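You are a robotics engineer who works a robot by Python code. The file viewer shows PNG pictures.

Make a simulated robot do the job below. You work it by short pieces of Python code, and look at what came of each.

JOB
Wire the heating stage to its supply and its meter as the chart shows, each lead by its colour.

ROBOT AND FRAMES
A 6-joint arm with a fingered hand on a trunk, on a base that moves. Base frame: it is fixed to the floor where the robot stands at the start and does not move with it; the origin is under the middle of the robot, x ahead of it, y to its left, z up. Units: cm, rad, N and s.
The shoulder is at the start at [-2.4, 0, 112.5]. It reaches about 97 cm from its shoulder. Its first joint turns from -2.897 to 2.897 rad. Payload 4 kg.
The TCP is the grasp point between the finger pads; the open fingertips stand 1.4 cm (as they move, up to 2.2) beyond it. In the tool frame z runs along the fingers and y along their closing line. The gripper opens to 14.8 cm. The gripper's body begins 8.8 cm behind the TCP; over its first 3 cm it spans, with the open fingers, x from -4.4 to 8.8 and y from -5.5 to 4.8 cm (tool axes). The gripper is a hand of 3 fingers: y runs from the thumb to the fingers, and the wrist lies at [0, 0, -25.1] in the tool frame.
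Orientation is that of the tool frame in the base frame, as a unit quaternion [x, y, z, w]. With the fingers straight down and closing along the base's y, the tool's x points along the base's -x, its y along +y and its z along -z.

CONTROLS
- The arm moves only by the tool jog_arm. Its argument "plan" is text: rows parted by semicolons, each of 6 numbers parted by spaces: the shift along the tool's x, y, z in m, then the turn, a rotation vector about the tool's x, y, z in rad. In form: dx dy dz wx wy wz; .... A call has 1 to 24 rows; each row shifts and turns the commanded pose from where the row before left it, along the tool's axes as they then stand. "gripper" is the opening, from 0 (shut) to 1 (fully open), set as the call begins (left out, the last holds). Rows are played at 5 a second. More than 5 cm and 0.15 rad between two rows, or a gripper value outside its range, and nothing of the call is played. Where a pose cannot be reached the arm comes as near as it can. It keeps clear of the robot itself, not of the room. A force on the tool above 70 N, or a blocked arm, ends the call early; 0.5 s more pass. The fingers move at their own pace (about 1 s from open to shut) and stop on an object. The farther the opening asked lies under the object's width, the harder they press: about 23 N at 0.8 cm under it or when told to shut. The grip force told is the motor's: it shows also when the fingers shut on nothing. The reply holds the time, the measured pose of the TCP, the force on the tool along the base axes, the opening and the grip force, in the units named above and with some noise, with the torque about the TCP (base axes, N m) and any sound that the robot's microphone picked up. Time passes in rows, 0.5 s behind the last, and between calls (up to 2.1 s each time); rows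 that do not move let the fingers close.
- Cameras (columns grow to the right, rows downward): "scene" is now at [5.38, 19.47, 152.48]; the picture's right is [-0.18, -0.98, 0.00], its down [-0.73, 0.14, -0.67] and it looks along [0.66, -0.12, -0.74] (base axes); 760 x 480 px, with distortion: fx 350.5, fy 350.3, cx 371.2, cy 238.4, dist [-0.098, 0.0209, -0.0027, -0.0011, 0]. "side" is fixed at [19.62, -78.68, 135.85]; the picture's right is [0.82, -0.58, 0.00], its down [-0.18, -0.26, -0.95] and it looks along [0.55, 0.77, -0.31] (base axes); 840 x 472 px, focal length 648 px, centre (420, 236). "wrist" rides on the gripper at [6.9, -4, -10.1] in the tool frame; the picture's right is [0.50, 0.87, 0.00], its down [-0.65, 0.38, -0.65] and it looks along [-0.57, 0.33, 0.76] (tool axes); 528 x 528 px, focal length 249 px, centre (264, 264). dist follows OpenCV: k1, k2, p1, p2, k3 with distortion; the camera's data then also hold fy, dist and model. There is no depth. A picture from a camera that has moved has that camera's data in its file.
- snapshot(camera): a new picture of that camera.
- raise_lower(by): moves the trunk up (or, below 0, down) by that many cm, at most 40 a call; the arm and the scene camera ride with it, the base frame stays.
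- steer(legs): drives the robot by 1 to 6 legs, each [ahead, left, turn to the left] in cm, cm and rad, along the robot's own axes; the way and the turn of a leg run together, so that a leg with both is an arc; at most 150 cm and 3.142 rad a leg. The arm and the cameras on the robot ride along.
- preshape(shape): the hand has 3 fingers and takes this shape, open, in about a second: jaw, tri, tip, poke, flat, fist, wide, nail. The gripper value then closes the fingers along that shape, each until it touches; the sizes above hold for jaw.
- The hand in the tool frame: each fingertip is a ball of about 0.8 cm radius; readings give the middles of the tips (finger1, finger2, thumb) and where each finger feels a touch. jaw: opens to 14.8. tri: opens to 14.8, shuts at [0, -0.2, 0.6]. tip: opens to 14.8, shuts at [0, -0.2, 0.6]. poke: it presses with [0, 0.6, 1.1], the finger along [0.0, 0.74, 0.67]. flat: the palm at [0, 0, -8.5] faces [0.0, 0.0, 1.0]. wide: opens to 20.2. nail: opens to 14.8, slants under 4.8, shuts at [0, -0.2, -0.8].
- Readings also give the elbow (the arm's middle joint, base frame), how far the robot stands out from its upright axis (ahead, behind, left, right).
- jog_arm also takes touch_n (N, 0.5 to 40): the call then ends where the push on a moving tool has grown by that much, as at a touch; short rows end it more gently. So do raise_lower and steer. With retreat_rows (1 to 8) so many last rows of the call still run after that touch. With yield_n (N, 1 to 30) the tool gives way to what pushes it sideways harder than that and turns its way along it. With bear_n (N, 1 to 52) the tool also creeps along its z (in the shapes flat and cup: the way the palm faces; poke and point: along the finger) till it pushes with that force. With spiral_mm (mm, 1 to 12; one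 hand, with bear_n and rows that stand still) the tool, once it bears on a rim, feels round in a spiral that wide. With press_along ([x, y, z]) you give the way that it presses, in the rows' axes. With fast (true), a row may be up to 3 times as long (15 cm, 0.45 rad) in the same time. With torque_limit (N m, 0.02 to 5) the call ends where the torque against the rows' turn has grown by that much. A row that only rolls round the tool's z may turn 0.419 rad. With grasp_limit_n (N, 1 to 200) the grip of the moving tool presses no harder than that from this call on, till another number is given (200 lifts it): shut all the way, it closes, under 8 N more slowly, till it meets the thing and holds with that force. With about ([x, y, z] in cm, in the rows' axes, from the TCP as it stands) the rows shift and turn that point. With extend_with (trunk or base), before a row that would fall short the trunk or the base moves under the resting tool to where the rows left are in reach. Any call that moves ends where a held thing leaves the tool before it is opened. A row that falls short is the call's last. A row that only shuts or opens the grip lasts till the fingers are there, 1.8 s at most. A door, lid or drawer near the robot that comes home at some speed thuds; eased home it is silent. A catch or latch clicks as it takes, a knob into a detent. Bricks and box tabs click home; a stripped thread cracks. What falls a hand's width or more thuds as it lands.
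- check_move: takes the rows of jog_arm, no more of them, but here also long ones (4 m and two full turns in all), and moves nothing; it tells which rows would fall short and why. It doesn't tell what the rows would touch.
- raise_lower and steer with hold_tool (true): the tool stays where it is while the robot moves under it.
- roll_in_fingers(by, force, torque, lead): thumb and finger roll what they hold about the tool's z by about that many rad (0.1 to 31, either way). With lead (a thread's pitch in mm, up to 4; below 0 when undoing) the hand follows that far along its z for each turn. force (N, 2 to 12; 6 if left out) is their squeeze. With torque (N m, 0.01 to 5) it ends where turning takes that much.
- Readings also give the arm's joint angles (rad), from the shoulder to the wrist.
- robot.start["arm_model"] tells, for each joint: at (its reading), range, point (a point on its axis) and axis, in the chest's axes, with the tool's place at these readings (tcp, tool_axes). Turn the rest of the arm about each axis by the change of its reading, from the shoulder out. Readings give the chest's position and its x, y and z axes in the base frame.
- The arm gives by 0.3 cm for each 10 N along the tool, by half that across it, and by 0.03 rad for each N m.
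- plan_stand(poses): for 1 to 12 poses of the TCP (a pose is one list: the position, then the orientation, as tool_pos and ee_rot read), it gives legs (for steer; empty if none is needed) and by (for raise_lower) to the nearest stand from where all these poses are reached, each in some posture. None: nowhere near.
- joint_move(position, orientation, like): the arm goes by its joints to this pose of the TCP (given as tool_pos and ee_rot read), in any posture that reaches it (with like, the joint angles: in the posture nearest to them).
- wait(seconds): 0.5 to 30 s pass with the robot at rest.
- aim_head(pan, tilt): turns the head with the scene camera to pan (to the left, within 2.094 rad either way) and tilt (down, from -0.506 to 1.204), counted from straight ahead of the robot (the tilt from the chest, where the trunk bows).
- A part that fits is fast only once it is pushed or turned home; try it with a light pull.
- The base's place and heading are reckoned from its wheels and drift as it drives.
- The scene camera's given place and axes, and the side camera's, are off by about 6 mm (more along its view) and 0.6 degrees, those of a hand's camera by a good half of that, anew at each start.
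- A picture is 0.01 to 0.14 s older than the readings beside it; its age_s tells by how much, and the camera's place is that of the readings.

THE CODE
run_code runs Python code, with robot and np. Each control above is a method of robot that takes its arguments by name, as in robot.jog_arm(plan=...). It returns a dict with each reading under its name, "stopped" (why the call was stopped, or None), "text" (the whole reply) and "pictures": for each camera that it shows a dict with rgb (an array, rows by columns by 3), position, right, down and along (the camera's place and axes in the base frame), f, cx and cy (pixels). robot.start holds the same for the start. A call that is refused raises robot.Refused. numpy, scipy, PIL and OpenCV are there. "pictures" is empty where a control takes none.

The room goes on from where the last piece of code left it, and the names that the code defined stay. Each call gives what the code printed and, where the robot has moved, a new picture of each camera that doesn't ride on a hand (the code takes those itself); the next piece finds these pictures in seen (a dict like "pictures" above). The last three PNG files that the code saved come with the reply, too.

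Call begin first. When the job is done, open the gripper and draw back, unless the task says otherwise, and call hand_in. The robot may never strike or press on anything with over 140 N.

Request:
begin()

```text
The code runs in /workdir/runs/start0.
t: 0.0
tool_pos: [33.77, -7.37, 126.4]
ee_rot: [0.0, 1.0, 0.0, 0.0]
force: [0.0, -0.4, -0.2]
wrist_torque: [-0.01, -0.01, 0.0]
opening: 14.8
finger_force: 0.0
shape: jaw
fingertips: [[7.15, 4.08, 0.63], [-7.08, 4.1, 0.61], [0.04, -8.2, 0.66]]
joint angles: [0.236, -0.173, 0.0, 1.681, 0.031, 1.503, -1.806]
elbow: [-0.11, 0.72, 150.16]
trunk travel left (down, up): [-27.5, 4.2]
robot x, y, heading: [0.04, 0.02, -0.004]
stands out: [42.0, 27.8, 34.8, 26.0]
chest position: [-5.44, -0.06, 112.84]
chest axes: [[0.9912, 0.0, -0.1322], [0.0, 1.0, 0.0], [0.1322, 0.0, 0.9912]]
head pan, tilt: [-0.185, 0.834]
at 0 s; pictures: scene, side
```

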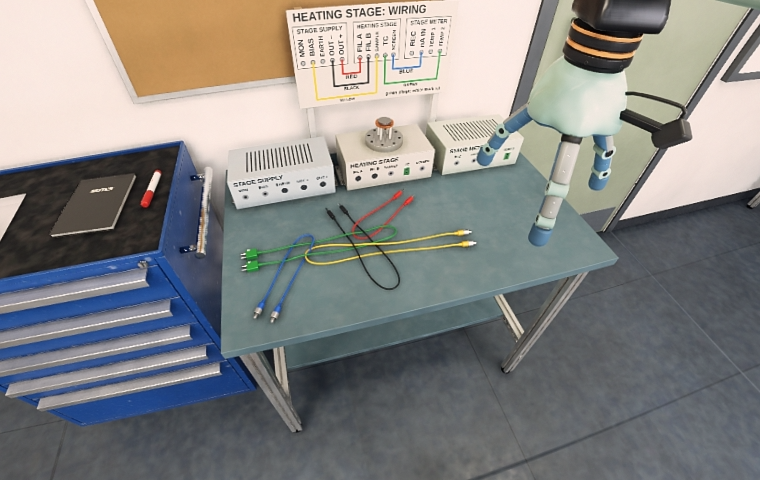

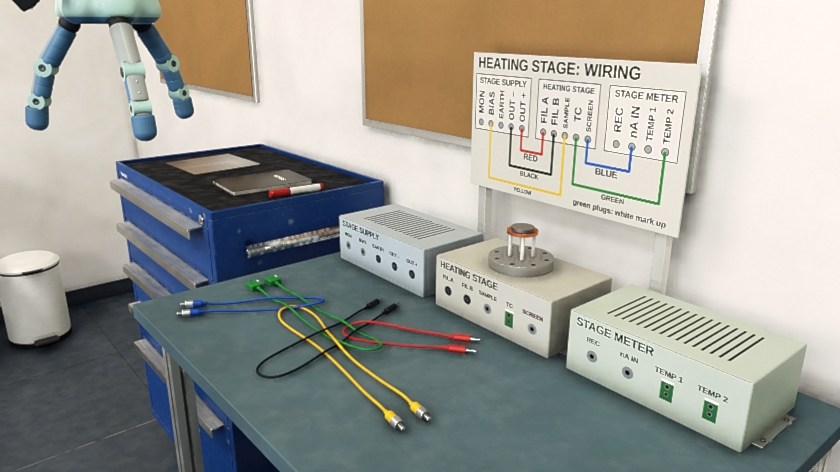

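```python
import cv2, json
from PIL import Image
s=robot.start
for k,v in s.items():
    if k!='pictures': print(k, v)
for k,p in s['pictures'].items():
    print(k,{a:b for a,b in p.items() if a!='rgb'})
def save(rgb,name,box=None,sc=1):
    im=Image.fromarray(rgb)
    if box: im=im.crop(box)
    im=im.resize((int(im.width*sc),int(im.height*sc)),Image.LANCZOS)
    im.save(name)
save(s['pictures']['side']['rgb'],'a.png',(460,40,720,250),4)
save(s['pictures']['scene']['rgb'],'b.png',(210,100,540,340),4)
save(s['pictures']['side']['rgb'],'c.png',(160,190,820,460),2)
```

```text
stopped None
text t: 0.0
tool_pos: [33.77, -7.37, 126.4]
ee_rot: [0.0, 1.0, 0.0, 0.0]
force: [0.0, -0.4, -0.2]
wrist_torque: [-0.01, -0.01, 0.0]
opening: 14.8
finger_force: 0.0
shape: jaw
fingertips: [[7.15, 4.08, 0.63], [-7.08, 4.1, 0.61], [0.04, -8.2, 0.66]]
joint angles: [0.236, -0.173, 0.0, 1.681, 0.031, 1.503, -1.806]
elbow: [-0.11, 0.72, 150.16]
trunk travel left (down, up): [-27.5, 4.2]
robot x, y, heading: [0.04, 0.02, -0.004]
stands out: [42.0, 27.8, 34.8, 26.0]
chest position: [-5.44, -0.06, 112.84]
chest axes: [[0.9912, 0.0, -0.1322], [0.0, 1.0, 0.0], [0.1322, 0.0, 0.9912]]
head pan, tilt: [-0.185, 0.834]
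t 0.0
tool_pos [33.77, -7.37, 126.4]
ee_rot [0.0, 1.0, 0.0, 0.0]
force [0.0, -0.4, -0.2]
wrist_torque [-0.01, -0.01, 0.0]
opening 14.8
finger_force 0.0
shape jaw
fingertips [[7.15, 4.08, 0.63], [-7.08, 4.1, 0.61], [0.04, -8.2, 0.66]]
joint angles [0.236, -0.173, 0.0, 1.681, 0.031, 1.503, -1.806]
elbow [-0.11, 0.72, 150.16]
trunk travel left (down, up) [-27.5, 4.2]
robot x, y, heading [0.04, 0.02, -0.004]
stands out [42.0, 27.8, 34.8, 26.0]
chest position [-5.44, -0.06, 112.84]
chest axes [[0.9912, 0.0, -0.1322], [0.0, 1.0, 0.0], [0.1322, 0.0, 0.9912]]
head pan, tilt [-0.185, 0.834]
arm_model {'at': [0.23527, -0.17244, 0.0, 1.6811, 0.03089, 1.50343, -1.80624], 'range': [[-2.86234, 2.86234], [-1.46608, 2.05949], [0.0, 0.0], [0.03491, 2.56563], [-2.86234, 2.86234], [-2.00713, 2.00713], [-3.00197, 3.00197]], 'point': [[3.0, 0.0, -16.75], [3.0, 0.0, 0.0], [1.13, 0.45, 11.07], [0.4, 0.62, 37.54], [10.9, -1.89, 42.02], [33.71, -7.36, 43.48], [34.64, -7.36, 36.54]], 'axis': [[0.0, 0.0, -1.0], [0.233, 0.9725, 0.0], [0.0, 0.0, 0.0], [0.233, 0.9725, 0.0], [0.9706, -0.2326, 0.0621], [0.2311, 0.9725, 0.0308], [0.1327, -0.0001, -0.9912]], 'slides': [False, False, False, False, False, False, False], 'tcp': [37.04, -7.36, 18.63], 'tool_axes': [[-0.9912, -0.0002, -0.1327], [-0.0002, 1.0, -0.0001], [0.1327, -0.0001, -0.9912]]}
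scene {'position': array([  5.38,  19.47, 152.48]), 'right': array([-0.1837, -0.983 ,  0.    ]), 'down': array([-0.7277,  0.136 , -0.6723]), 'along': array([ 0.6609, -0.1235, -0.7403]), 'f': 350.5, 'cx': 371.2, 'cy': 238.4, 'fy': 350.3, 'dist': array([-0.098 ,  0.0209, -0.0027, -0.0011,  0.    ]), 'model': 'radial', 'age_s': 0.025}
wrist {'position': array([ 26.87, -11.27, 136.49]), 'right': array([-5.006e-01,  8.656e-01,  5.000e-04]), 'down': array([0.6553, 0.3785, 0.6537]), 'along': array([ 0.5657,  0.3275, -0.7568]), 'f': 249.1, 'cx': 264.0, 'cy': 264.0, 'age_s': 0.055}
side {'position': array([ 19.62, -78.68, 135.85]), 'right': array([ 0.8152, -0.5792,  0.    ]), 'down': array([-0.1816, -0.2556, -0.9496]), 'along': array([ 0.55  ,  0.7741, -0.3135]), 'f': 648.4, 'cx': 420.0, 'cy': 236.0, 'age_s': 0.055}
at 0 s; pictures: a.png, b.png, c.png
```

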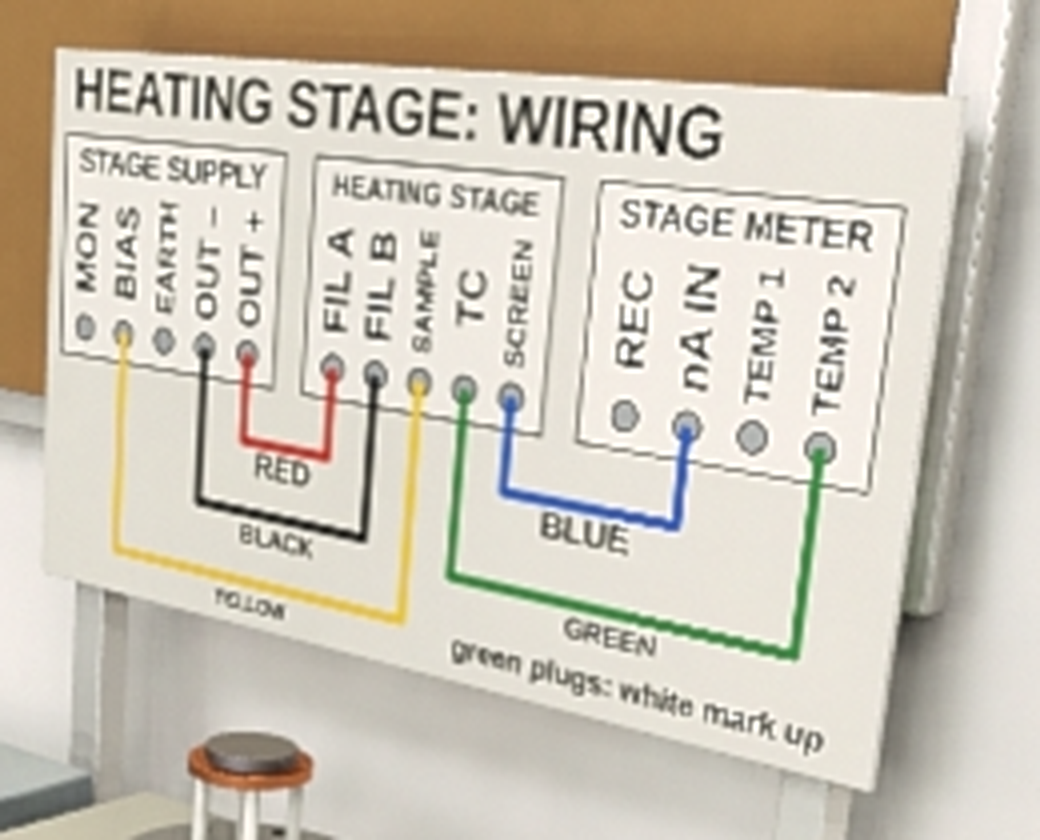

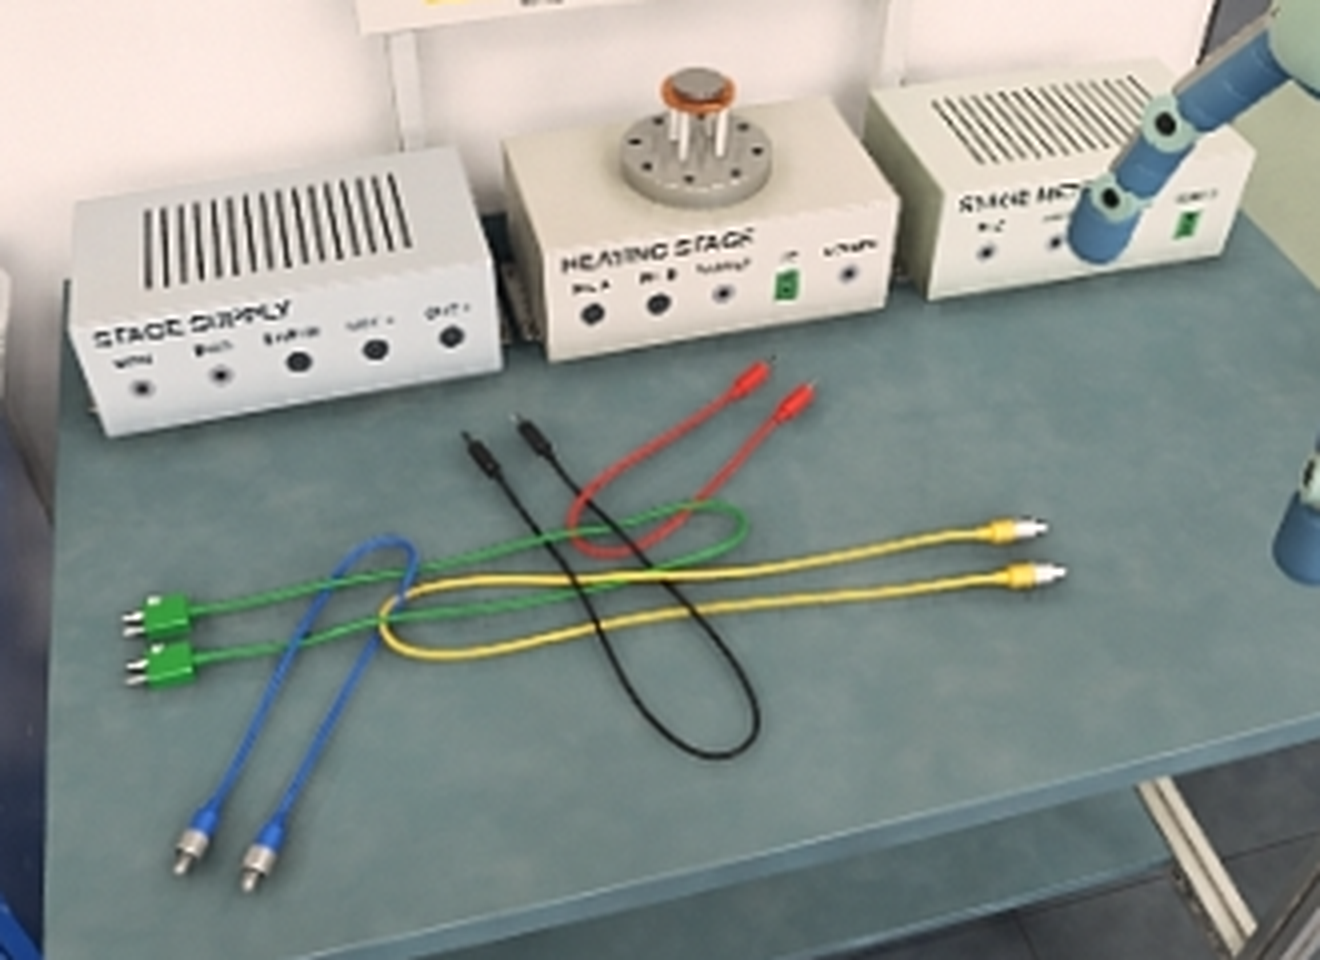

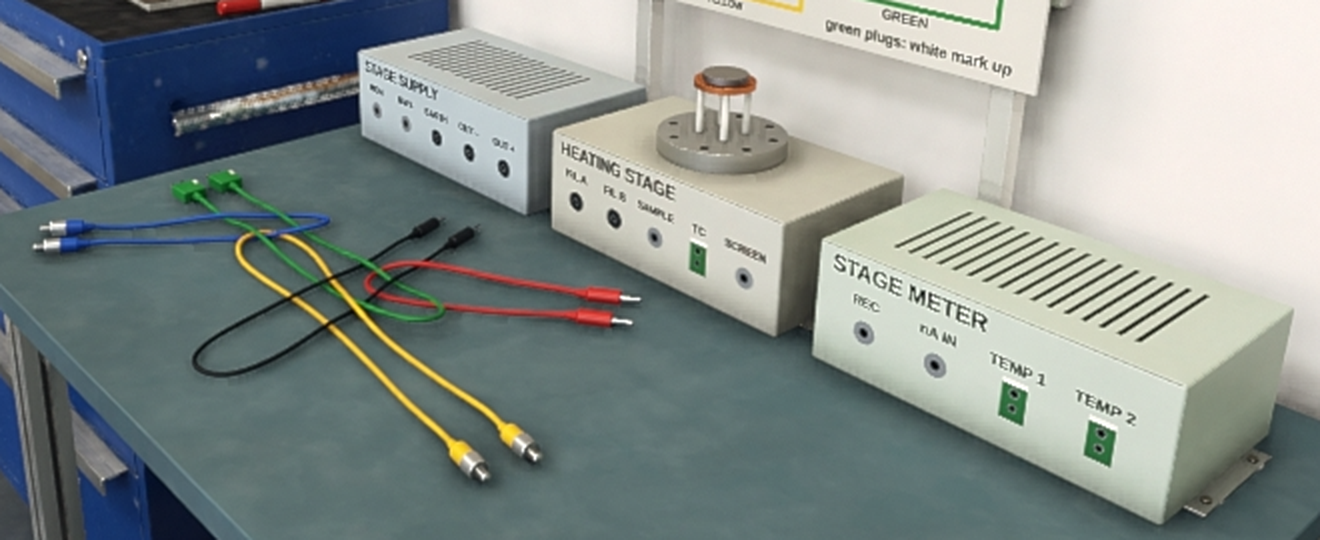

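```python
from scipy.spatial.transform import Rotation as Rot
np.set_printoptions(precision=3,suppress=True,linewidth=160)
def ray(p,u,v):
    if 'dist' in p and p['dist'] is not None:
        K=np.array([[p['f'],0,p['cx']],[0,p.get('fy',p['f']),p['cy']],[0,0,1]])
        x,y=cv2.undistortPoints(np.array([[[u,v]]],float),K,np.array(p['dist'],float))[0,0]
    else:
        x,y=(u-p['cx'])/p['f'],(v-p['cy'])/p['f']
    d=np.array(p['right'])*x+np.array(p['down'])*y+np.array(p['along'])
    return np.array(p['position'],float),d/np.linalg.norm(d)
def proj(p,X):
    X=np.array(X,float)-p['position']
    x,y,z=X@p['right'],X@p['down'],X@p['along']
    x=x/z;y=y/z
    if 'dist' in p:
        k1,k2,p1,p2,k3=p['dist']; r2=x*x+y*y
        g=1+k1*r2+k2*r2*r2+k3*r2**3
        x,y=x*g+2*p1*x*y+p2*(r2+2*x*x), y*g+p1*(r2+2*y*y)+2*p2*x*y
    return np.array([x*p['f']+p['cx'],y*p.get('fy',p['f'])+p['cy']]).T
def tri(obs):
    A=np.zeros((3,3));b=np.zeros(3)
    rs=[ray(p,u,v) for p,u,v in obs]
    for o,d in rs:
        M=np.eye(3)-np.outer(d,d);A+=M;b+=M@o
    X=np.linalg.solve(A,b)
    return X,[round(float(np.linalg.norm(np.cross(X-o,d))),2) for o,d in rs]
def onz(p,u,v,z):
    o,d=ray(p,u,v); return o+d*(z-o[2])/d[2]
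sc0=s['pictures']['scene']; sd0=s['pictures']['side']
pts={'MON':((142,387),(377,110)),'BIAS':((220,375),(406,124)),'EARTH':((298,361),(437,138)),'OUT-':((375,349),(469,153)),'OUT+':((451,336),(503,168)),
'FILA':((593,314),(576,202)),'FILB':((658,303),(614,218)),'SAMPLE':((723,293),(655,238)),'TC':((787,284),(697,258)),'SCREEN':((849,273),(744,278)),
'REC':((987,252),(863,333)),'nA':((1055,242),(935,365)),'T2':((1188,223),(1100,443)),
'red1':((752,378),(600,295)),'red2':((795,401),(592,318)),'blk1':((482,457),(427,228)),'blk2':((535,438),(460,238)),
'y1':((1005,530),(512,436)),'y2':((1022,576),(461,453)),'g1':((165,617),(225,181)),'g2':((170,665),(188,191)),'b1':((193,843),(58,228)),'b2':((260,860),(52,246)),
'supFR':((499,370),(528,212)),'stFR':((886,305),(778,335)),'metFR':((1222,254),(1160,522)),'stTR':((895,200),(780,222))}
for k,(a,b) in pts.items():
    print(k,*tri([(sc0,210+a[0]/4-.5,100+a[1]/4-.5),(sd0,160+b[0]/2-.5,190+b[1]/2-.5)]))
save(s['pictures']['wrist']['rgb'],'a.png',None,2)
```

```text
MON [84.648 40.583 89.009] [0.38, 0.38]
BIAS [85.148 35.199 88.821] [0.4, 0.4]
EARTH [85.65  29.708 88.783] [0.38, 0.38]
OUT- [86.031 24.224 88.726] [0.39, 0.39]
OUT+ [86.404 18.724 88.783] [0.4, 0.4]
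FILA [87.29  8.21 88.59] [0.42, 0.42]
FILB [87.722  3.26  88.621] [0.46, 0.46]
SAMPLE [88.181 -1.795 88.466] [0.43, 0.43]
TC [88.44  -6.819 88.443] [0.43, 0.43]
SCREEN [ 88.919 -11.838  88.478] [0.44, 0.44]
REC [ 89.798 -23.371  88.381] [0.44, 0.44]
nA [ 90.394 -29.361  88.272] [0.49, 0.49]
T2 [ 91.322 -41.5    88.067] [0.46, 0.46]
red1 [81.586 -2.605 85.401] [0.32, 0.32]
red2 [78.734 -5.129 85.229] [0.32, 0.32]
blk1 [77.051 17.765 85.242] [0.33, 0.33]
blk2 [78.233 13.89  85.325] [0.35, 0.35]
y1 [ 63.5   -15.523  85.456] [0.31, 0.31]
y2 [ 59.505 -15.199  85.434] [0.36, 0.36]
g1 [65.912 38.981 85.61 ] [0.33, 0.33]
g2 [61.801 38.479 85.714] [0.28, 0.28]
b1 [48.548 36.693 85.933] [0.11, 0.11]
b2 [46.896 33.053 85.904] [0.14, 0.14]
supFR [86.947 15.495 84.917] [0.62, 0.62]
stFR [ 89.369 -15.409  84.699] [0.52, 0.52]
metFR [ 91.59  -45.863  84.467] [0.59, 0.59]
stTR [ 89.349 -14.895  94.392] [0.44, 0.44]
at 0 s; pictures: a.png
```

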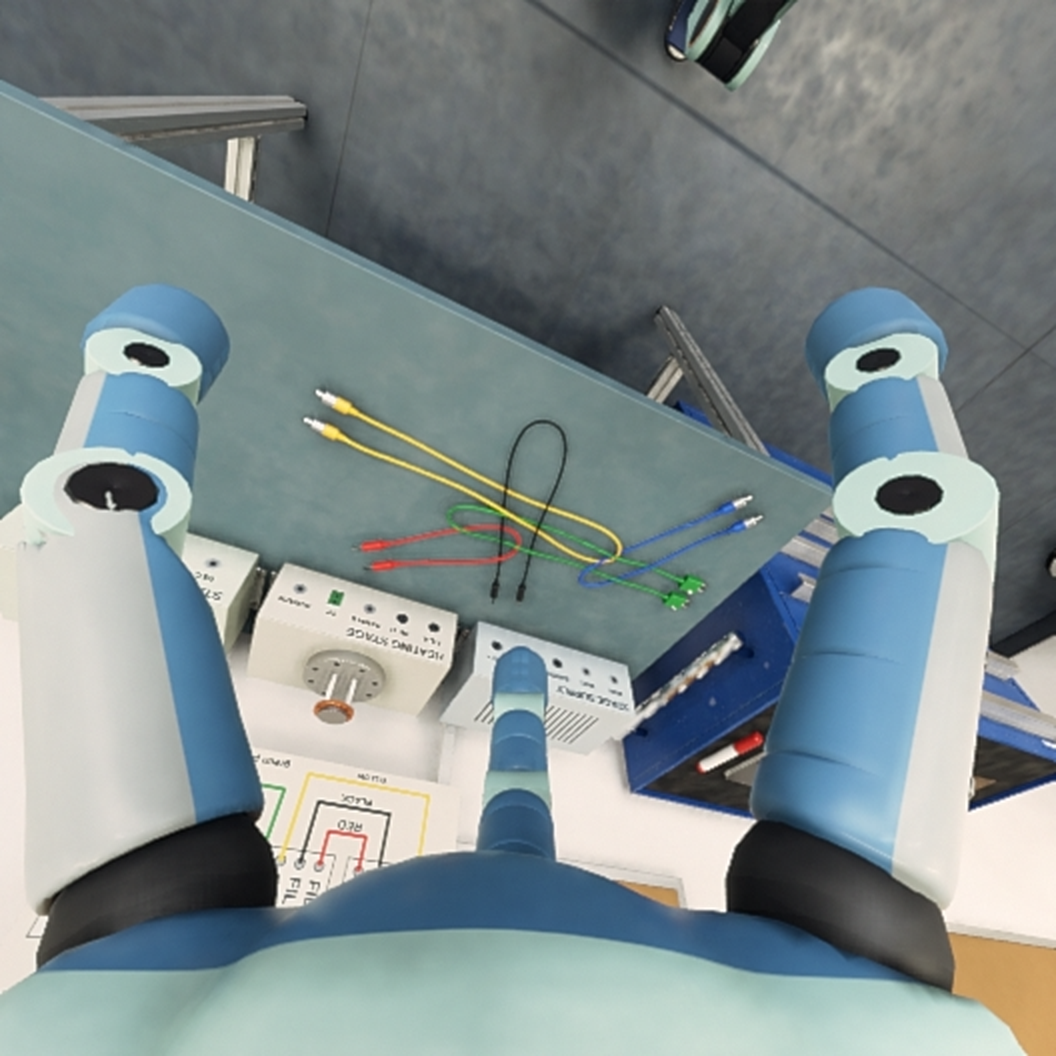

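```python
Z='0 0 0 0 0 0'
ims=[]
for sh in ['jaw','tip','nail']:
    r=robot.preshape(shape=sh)
    print(sh,r['opening'],r['fingertips'])
    for g in [0.5,0.3,0.2,0.1,0.05,0]:
        r=robot.jog_arm(plan=Z,gripper=g)
        print('  ',g,r['opening'],r['finger_force'],r['fingertips'],list(r['pictures'].keys()))
        if g in(0.2,0):
            w=robot.snapshot(camera='wrist')['pictures']['wrist']['rgb']
            sc=robot.snapshot(camera='scene')['pictures']['scene']['rgb']
            ims.append((w,sc))
print(r['text'])
save(np.vstack([np.hstack([i[0] for i in ims[0::2]]),np.hstack([i[0] for i in ims[1::2]])]),'a.png')
save(np.vstack([np.hstack([i[1][0:280,470:720] for i in ims[0::2]]),np.hstack([i[1][0:280,470:720] for i in ims[1::2]])]),'b.png',None,2)
```

```text
jaw 14.8 [[7.15, 4.08, 0.63], [-7.08, 4.1, 0.61], [0.04, -8.2, 0.66]]
   0.5 7.34 0.0 [[3.85, 2.17, 0.59], [-3.93, 2.15, 0.63], [0.06, -4.42, 0.63]] []
   0.3 4.31 0.1 [[2.56, 1.46, 0.6], [-2.66, 1.45, 0.62], [-0.02, -3.01, 0.54]] []
   0.2 2.82 0.1 [[1.83, 1.06, 0.54], [-1.8, 1.16, 0.55], [0.01, -2.07, 0.59]] []
   0.1 1.52 0.0 [[1.02, 0.63, 0.42], [-1.0, 0.65, 0.42], [-0.03, -1.29, 0.55]] []
   0.05 0.77 0.1 [[0.7, 0.41, 0.43], [-0.71, 0.43, 0.45], [-0.04, -1.08, 0.48]] []
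   0 0.0 23.3 [[0.5, 0.33, 0.44], [-0.51, 0.32, 0.57], [0.04, -0.61, 0.47]] []
tip 13.79 [[6.43, 3.71, 0.93], [-6.42, 3.73, 0.91], [-0.02, -7.93, 0.58]]
   0.5 6.82 0.1 [[3.38, 2.02, 0.59], [-3.38, 2.05, 0.6], [-0.05, -4.32, 0.61]] []
   0.3 4.18 0.1 [[2.54, 1.48, 0.66], [-2.46, 1.53, 0.58], [0.03, -3.03, 0.59]] []
   0.2 2.79 0.1 [[1.71, 0.9, 0.48], [-1.68, 0.94, 0.5], [0.0, -2.09, 0.52]] []
   0.1 1.43 0.0 [[1.19, 0.73, 0.56], [-1.16, 0.74, 0.46], [-0.01, -1.32, 0.55]] []
   0.05 0.77 0.0 [[0.83, 0.35, 0.55], [-0.79, 0.41, 0.54], [-0.02, -0.93, 0.4]] []
   0 0.0 23.0 [[0.5, 0.26, 0.6], [-0.5, 0.29, 0.59], [-0.01, -0.58, 0.6]] []
nail 13.71 [[6.58, 3.75, 0.85], [-6.52, 3.81, 0.82], [-0.1, -7.6, 0.78]]
   0.5 7.18 0.0 [[3.6, 2.15, 0.56], [-3.6, 2.1, 0.56], [-0.05, -4.44, 0.63]] []
   0.3 4.72 0.0 [[2.57, 1.59, -0.79], [-2.57, 1.43, -0.82], [-0.04, -3.24, -0.66]] []
   0.2 2.83 0.1 [[1.73, 1.0, -0.99], [-1.64, 1.01, -0.95], [0.0, -2.23, -0.93]] []
   0.1 1.41 0.0 [[1.16, 0.71, -0.88], [-1.11, 0.69, -0.9], [-0.06, -1.53, -0.92]] []
   0.05 0.8 0.1 [[0.94, 0.55, -0.9], [-0.91, 0.5, -0.91], [-0.02, -1.13, -0.86]] []
   0 0.0 22.7 [[0.52, 0.28, -0.9], [-0.59, 0.38, -0.9], [0.03, -0.49, -0.94]] []
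t: 24.9
tool_pos: [33.77, -7.37, 126.4]
ee_rot: [0.0, 1.0, 0.0, 0.0]
force: [0.0, 0.7, 0.0]
mean force: [-0.04, 0.14, -0.17]
wrist_torque: [0.0, 0.03, -0.01]
opening: 0.0
finger_force: 22.7
shape: nail
fingertips: [[0.52, 0.28, -0.9], [-0.59, 0.38, -0.9], [0.03, -0.49, -0.94]]
joint angles: [0.236, -0.173, 0.0, 1.681, 0.031, 1.503, -1.806]
elbow: [-0.11, 0.72, 150.16]
joints allow a turn about the tool's z of: [4.712, -1.047]
trunk travel left (down, up): [-27.5, 4.2]
robot x, y, heading: [0.04, 0.02, -0.004]
stands out: [39.6, 27.8, 34.8, 26.0]
chest position: [-5.44, -0.06, 112.84]
chest axes: [[0.9912, 0.0, -0.1322], [0.0, 1.0, 0.0], [0.1322, 0.0, 0.9912]]
head pan, tilt: [-0.185, 0.834]
at 25 s; pictures: scene, side, a.png, b.png
```

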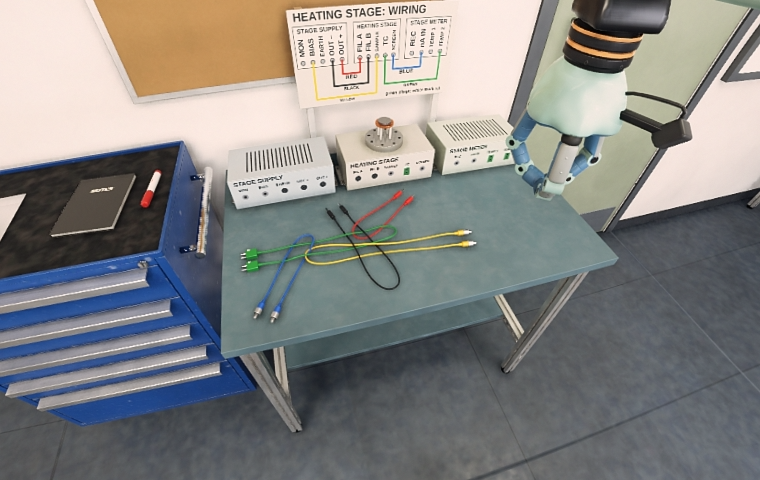

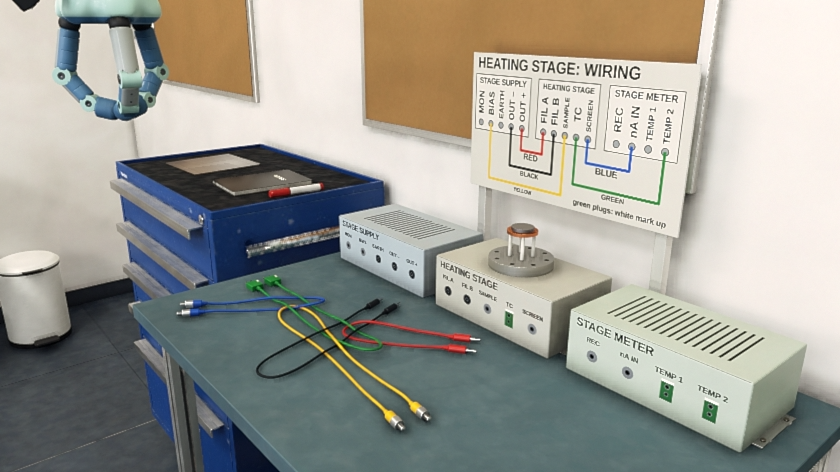

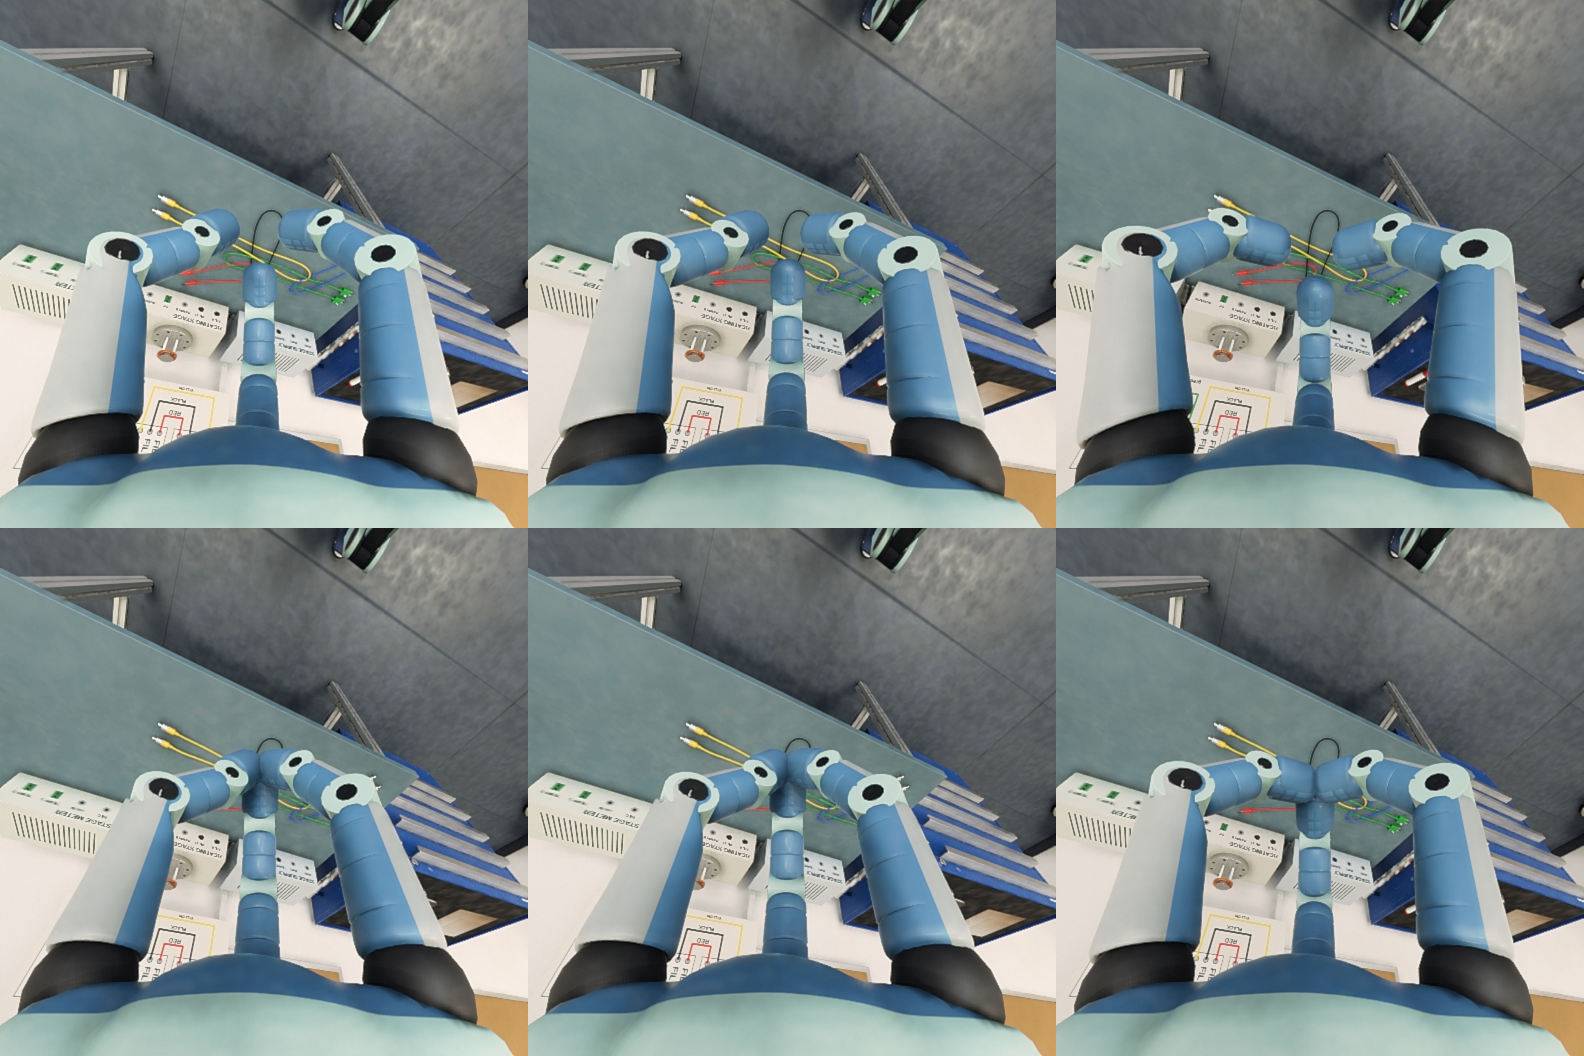

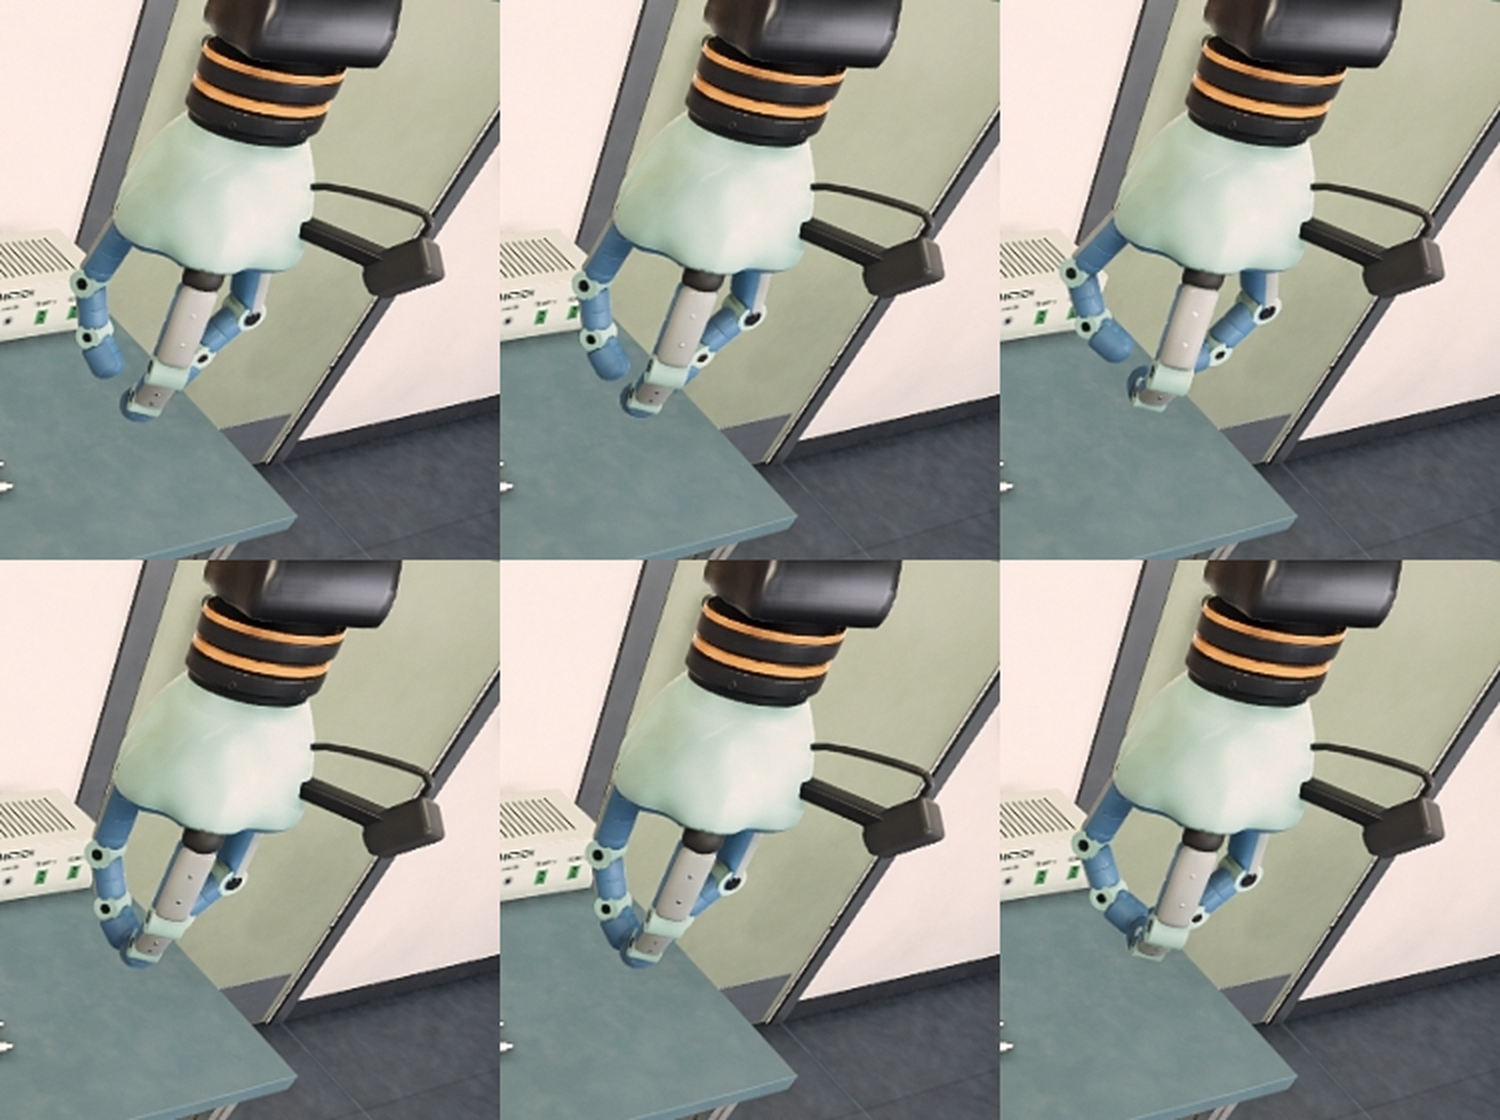

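```python
for uv in [(222,353),(618,259),(225,177),(420,306)]:
    print(uv,onz(sc0,*uv,84.7))
YAW=0.081
def Rz(a): return Rot.from_rotvec([0,0,a]).as_matrix()
def Ry(a): return Rot.from_rotvec([0,a,0]).as_matrix()
def Rx(a): return Rot.from_rotvec([a,0,0]).as_matrix()
def ori(yaw,tilt,gap_deg):
    # tool direction at angle gap_deg (tool xy) faces heading 'yaw'; fingers lean toward that heading by tilt
    F=np.array([[1,0,0],[0,-1,0],[0,0,-1.]])
    return Rz(yaw)@Ry(-tilt)@F@Rz(-np.radians(gap_deg))
def quat(R): return [float(x) for x in Rot.from_matrix(R).as_quat()]
print(ori(0,0,180),ori(0,0.7,330))
for tilt in (0.5,0.8):
  for gap in (0,180,330):
    R=ori(YAW,tilt,gap)
    ps=[[88.5,-41.7,88.5]+quat(R),[82.5,35,88.8]+quat(R)]
    try:
        r=robot.plan_stand(poses=ps); print(tilt,gap,r['text'][:300])
    except Exception as e: print(e)
```

```text
(222, 353) [40.105 44.202 84.7  ]
(618, 259) [ 46.799 -53.593  84.7  ]
(225, 177) [100.201  48.909  84.7  ]
(420, 306) [43.79   1.189 84.7  ]
[[-1.  0.  0.]
 [ 0.  1.  0.]
 [ 0.  0. -1.]] [[ 0.662 -0.382  0.644]
 [-0.5   -0.866  0.   ]
 [ 0.558 -0.322 -0.765]]
0.5 0 legs: [[37.5, -7.5, 0.0]]
by: -10.0
0.5 180 legs: [[37.5, -7.5, 0.0]]
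by: -10.0
0.5 330 legs: [[37.5, -7.5, 0.0]]
by: -10.0
0.8 0 legs: [[30.0, -7.5, 0.0]]
by: 0.0
0.8 180 legs: [[30.0, -7.5, 0.0]]
by: 0.0
0.8 330 legs: [[30.0, -7.5, 0.0]]
by: 0.0
at 25 s; pictures: scene, side
```

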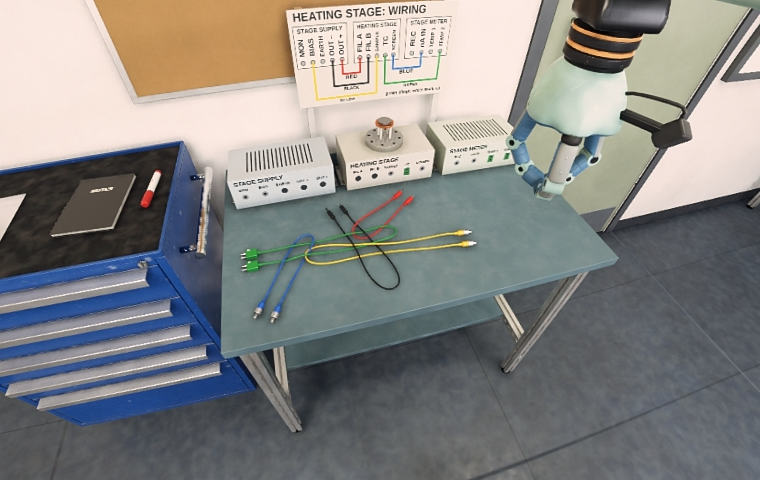

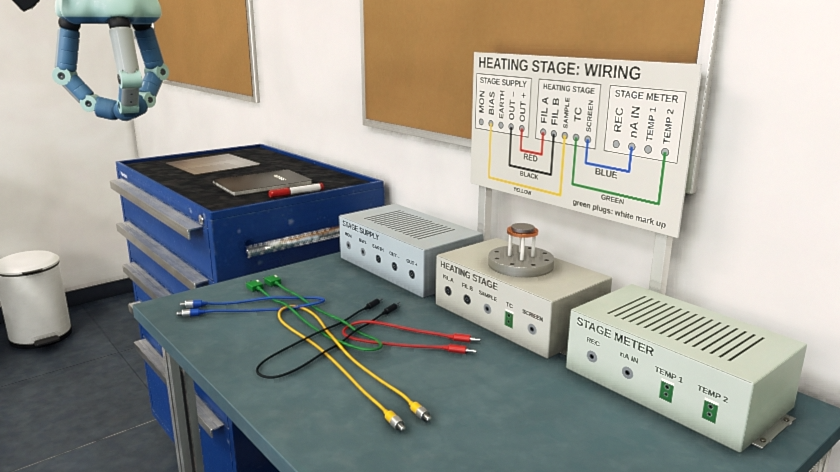

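```python
r=robot.aim_head(pan=-0.4,tilt=1.2)
p=robot.snapshot(camera='scene')['pictures']['scene']
save(p['rgb'],'a.png',None,2)
print({a:b for a,b in p.items() if a!='rgb'})
w0=s['pictures']['wrist']
print(onz(w0,700/2,85/2,5), onz(w0,735/2,88/2,10))
for uv in [(298,432),(504,372)]: print(onz(sc0,*uv,0))
for z in (20,25,30,35): print(z,onz(sc0,290,370,z),onz(sc0,502,317,z))
```

```text
{'position': array([  2.57,  18.74, 149.86]), 'right': array([-0.39 , -0.921,  0.   ]), 'down': array([-0.859,  0.363, -0.361]), 'along': array([ 0.333, -0.141, -0.932]), 'f': 350.5, 'cx': 371.2, 'cy': 238.4, 'fy': 350.3, 'dist': array([-0.098,  0.021, -0.003, -0.001,  0.   ]), 'model': 'radial', 'age_s': 0.038}
[ 8.214 17.21   5.   ] [ 5.909 22.191 10.   ]
[43.6   42.116  0.   ]
[ 51.154 -49.472   0.   ]
20 [61.734 40.836 20.   ] [ 68.123 -49.689  20.   ]
25 [59.607 40.03  25.   ] [ 65.755 -47.079  25.   ]
30 [57.48  39.223 30.   ] [ 63.387 -44.469  30.   ]
35 [55.353 38.417 35.   ] [ 61.019 -41.859  35.   ]
at 26 s; pictures: scene, side, a.png
```

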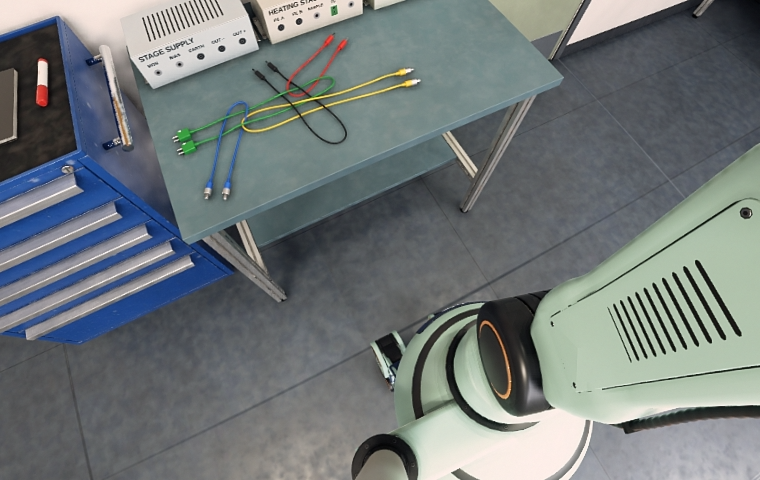

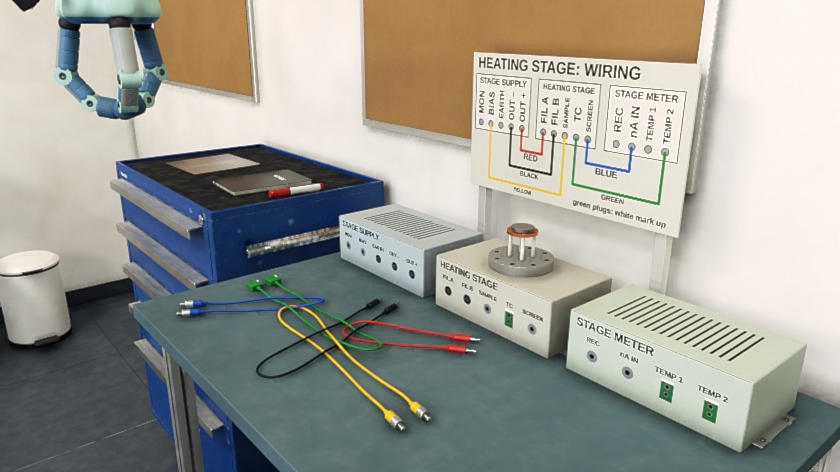

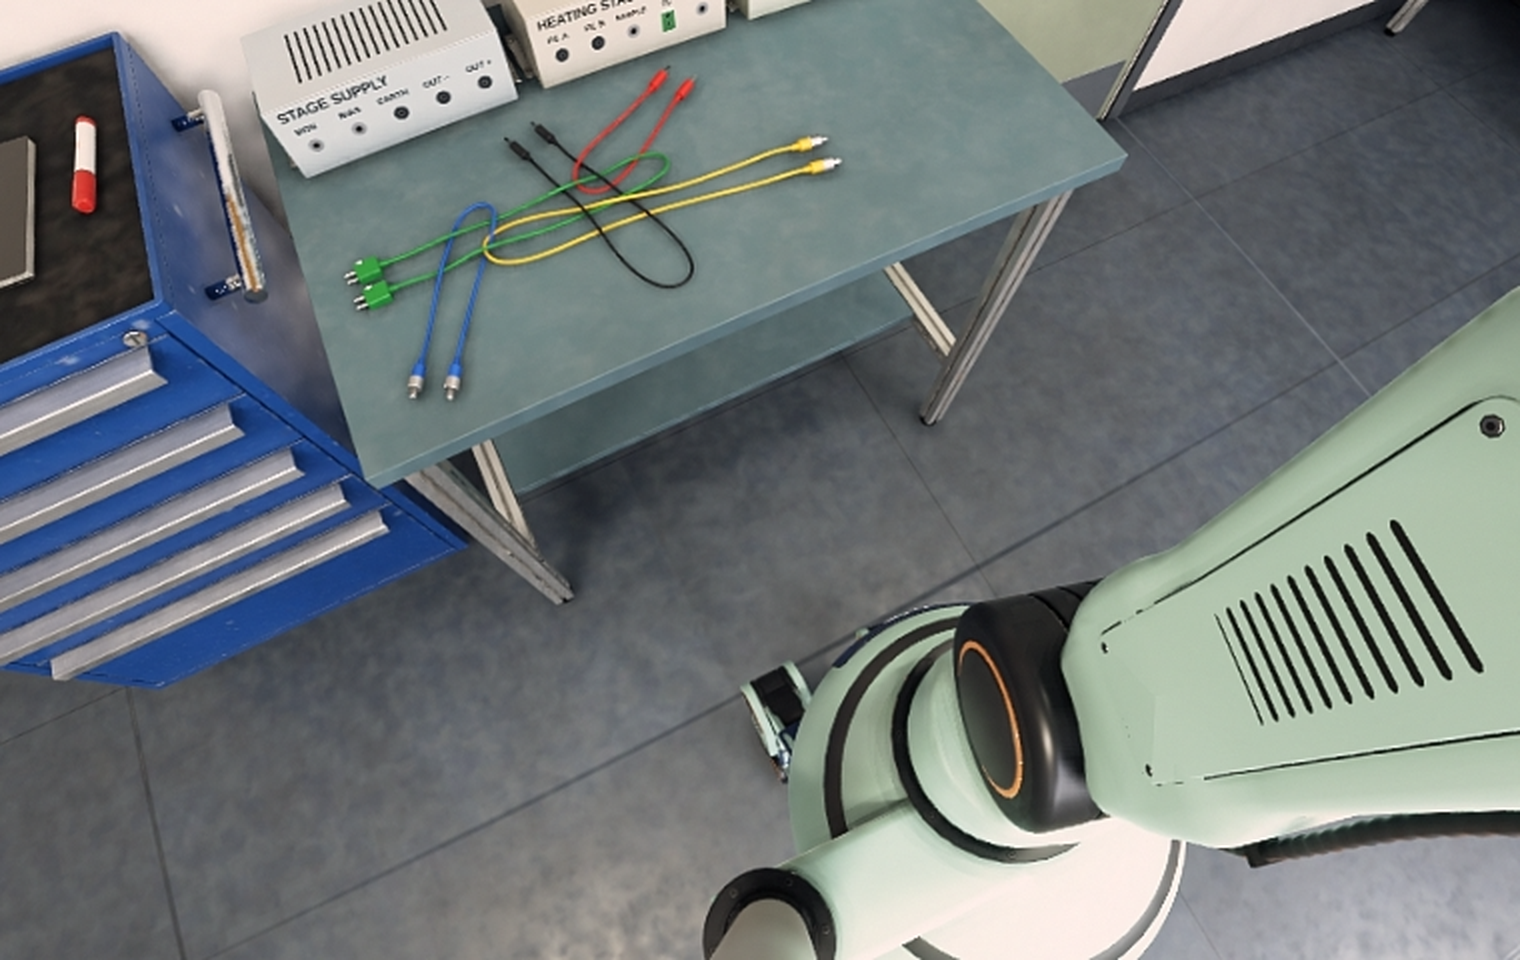

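```python
last={}
def upd(r):
    global last
    last=r
    return r
def pose(r=None):
    r=r or last
    return np.array(r['tool_pos'],float),Rot.from_quat(r['ee_rot']).as_matrix()
def rows_between(p0,R0,p1,R1,step=3.0,ang=0.12):
    w=Rot.from_matrix(R0.T@R1).as_rotvec()
    n=int(max(1,np.ceil(np.linalg.norm(p1-p0)/step-1e-9),np.ceil(np.linalg.norm(w)/ang-1e-9)))
    rows=[];R=R0.copy()
    for k in range(n):
        d=R.T@((p1-p0)/n)/100
        rows.append(list(d)+list(w/n))
        R=R@Rot.from_rotvec(w/n).as_matrix()
    return rows
def plan(rows): return '; '.join(' '.join('%.6f'%x for x in r) for r in rows)
def brief(r,tag=''):
    ex={k:r[k] for k in r if k not in ('stopped','text','t','tool_pos','ee_rot','force','wrist_torque','opening','finger_force','shape','fingertips','joint angles','elbow','trunk travel left (down, up)','robot x, y, heading','stands out','chest position','chest axes','head pan, tilt','pictures',"joints allow a turn about the tool's z of")}
    print(tag,'p',r['tool_pos'],'F',r['force'],'op',r['opening'],'ff',r['finger_force'],'STOP:'+str(r['stopped']) if r['stopped'] else '',ex if ex else '')
def check(p1,R1,p0=None,R0=None):
    pc,Rc=pose()
    rows=[]
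    if p0 is not None:
        rows+=rows_between(pc,Rc,np.array(p0,float),R0,50,1.0); pc,Rc=np.array(p0,float),R0
    rows+=rows_between(pc,Rc,np.array(p1,float),R1,10,0.4)
    return robot.check_move(plan=plan(rows))['text']
def move(p1,R1=None,step=3.0,ang=0.12,quiet=False,**kw):
    p0,R0=pose()
    if R1 is None: R1=R0
    rows=rows_between(p0,R0,np.array(p1,float),R1,step,ang)
    for i in range(0,len(rows),24):
        r=upd(robot.jog_arm(plan=plan(rows[i:i+24]),**kw))
        if r['stopped']: break
    p,R=pose()
    e=np.linalg.norm(Rot.from_matrix(R.T@R1).as_rotvec())
    if not quiet or r['stopped']: brief(r,'err %.2f/%.3f'%(np.linalg.norm(p-p1),e))
    return r
def snap(c): return robot.snapshot(camera=c)['pictures'][c]
r=upd(robot.steer(legs=[[20,0,0]]))
print(r['text'])
r=upd(robot.aim_head(pan=-0.25,tilt=0.85))
```

```text
t: 28.1
tool_pos: [54.04, -7.42, 126.39]
ee_rot: [0.0, 1.0, 0.0, 0.0]
force: [0.4, -1.4, -0.5]
wrist_torque: [-0.02, 0.03, -0.02]
opening: 0.0
finger_force: 22.6
shape: nail
fingertips: [[0.46, 0.41, -0.92], [-0.56, 0.31, -0.9], [0.03, -0.49, -0.94]]
joint angles: [0.236, -0.173, 0.0, 1.681, 0.031, 1.503, -1.806]
elbow: [19.97, 0.79, 150.12]
trunk travel left (down, up): [-27.5, 4.2]
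robot x, y, heading: [20.04, -0.1, 0.0]
stands out: [39.6, 27.7, 34.6, 26.0]
chest position: [14.64, -0.07, 112.88]
chest axes: [[0.9911, 0.0001, -0.1328], [-0.0001, 1.0, 0.0], [0.1328, 0.0, 0.9911]]
head pan, tilt: [-0.4, 1.201]
at 29 s; pictures: scene, side
```

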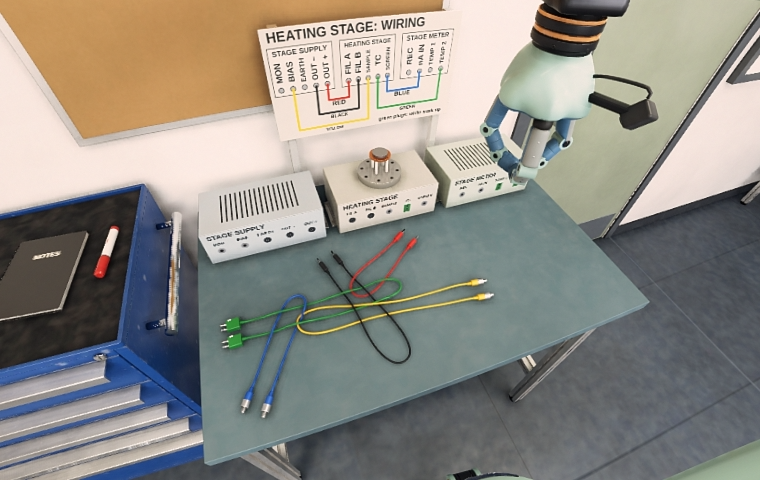

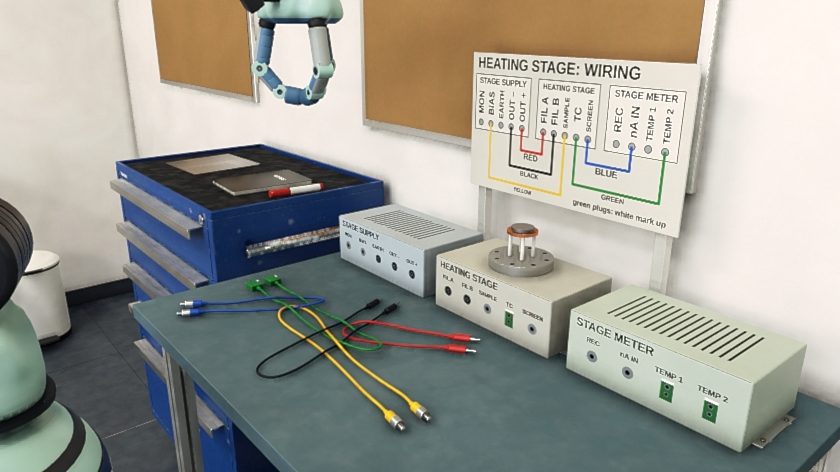

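```python
upd(robot.preshape(shape='jaw'))
V={}
R=ori(YAW,0,150)
print(check([62,-17,92],R))
move([62,-17,92],R,gripper=1)
V['y0']=snap('wrist')
move([76,-4,92],R)
V['r0']=snap('wrist')
print(last['text'])
save(V['y0']['rgb'],'a.png',None,2);save(V['r0']['rgb'],'b.png',None,2)
```

```text
every row is in reach
fingertips at the last pose, as now bent (base frame): [[57.4, -10.5, 91.4], [69.7, -16.2, 91.4], [58.4, -24.1, 91.4]]
err 0.17/0.001 p [61.87, -17.1, 92.06] F [0.5, 0.0, -0.1] op 14.7 ff 0.1  
err 0.26/0.004 p [75.86, -3.78, 92.04] F [0.2, 0.7, -0.1] op 14.7 ff 0.0  
t: 35.4
tool_pos: [75.86, -3.78, 92.04]
ee_rot: [0.218, 0.976, -0.001, 0.001]
force: [0.2, 0.7, -0.1]
wrist_torque: [0.0, 0.03, -0.01]
opening: 14.7
finger_force: 0.0
shape: jaw
fingertips: [[7.16, 4.1, 0.63], [-7.12, 4.11, 0.65], [-0.05, -8.25, 0.65]]
joint angles: [0.068, 0.661, 0.0, 1.468, 0.012, 0.88, -1.208]
elbow: [47.23, -1.78, 135.88]
joints allow a turn about the tool's z of: [4.189, -1.745]
trunk travel left (down, up): [-27.5, 4.2]
robot x, y, heading: [20.08, -0.11, 0.0]
stands out: [65.0, 27.8, 35.1, 26.0]
chest position: [14.6, -0.09, 112.87]
chest axes: [[0.9912, 0.0001, -0.1321], [-0.0001, 1.0, 0.0002], [0.1321, -0.0002, 0.9912]]
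head pan, tilt: [-0.251, 0.85]
at 35 s; pictures: scene, side, a.png, b.png
```

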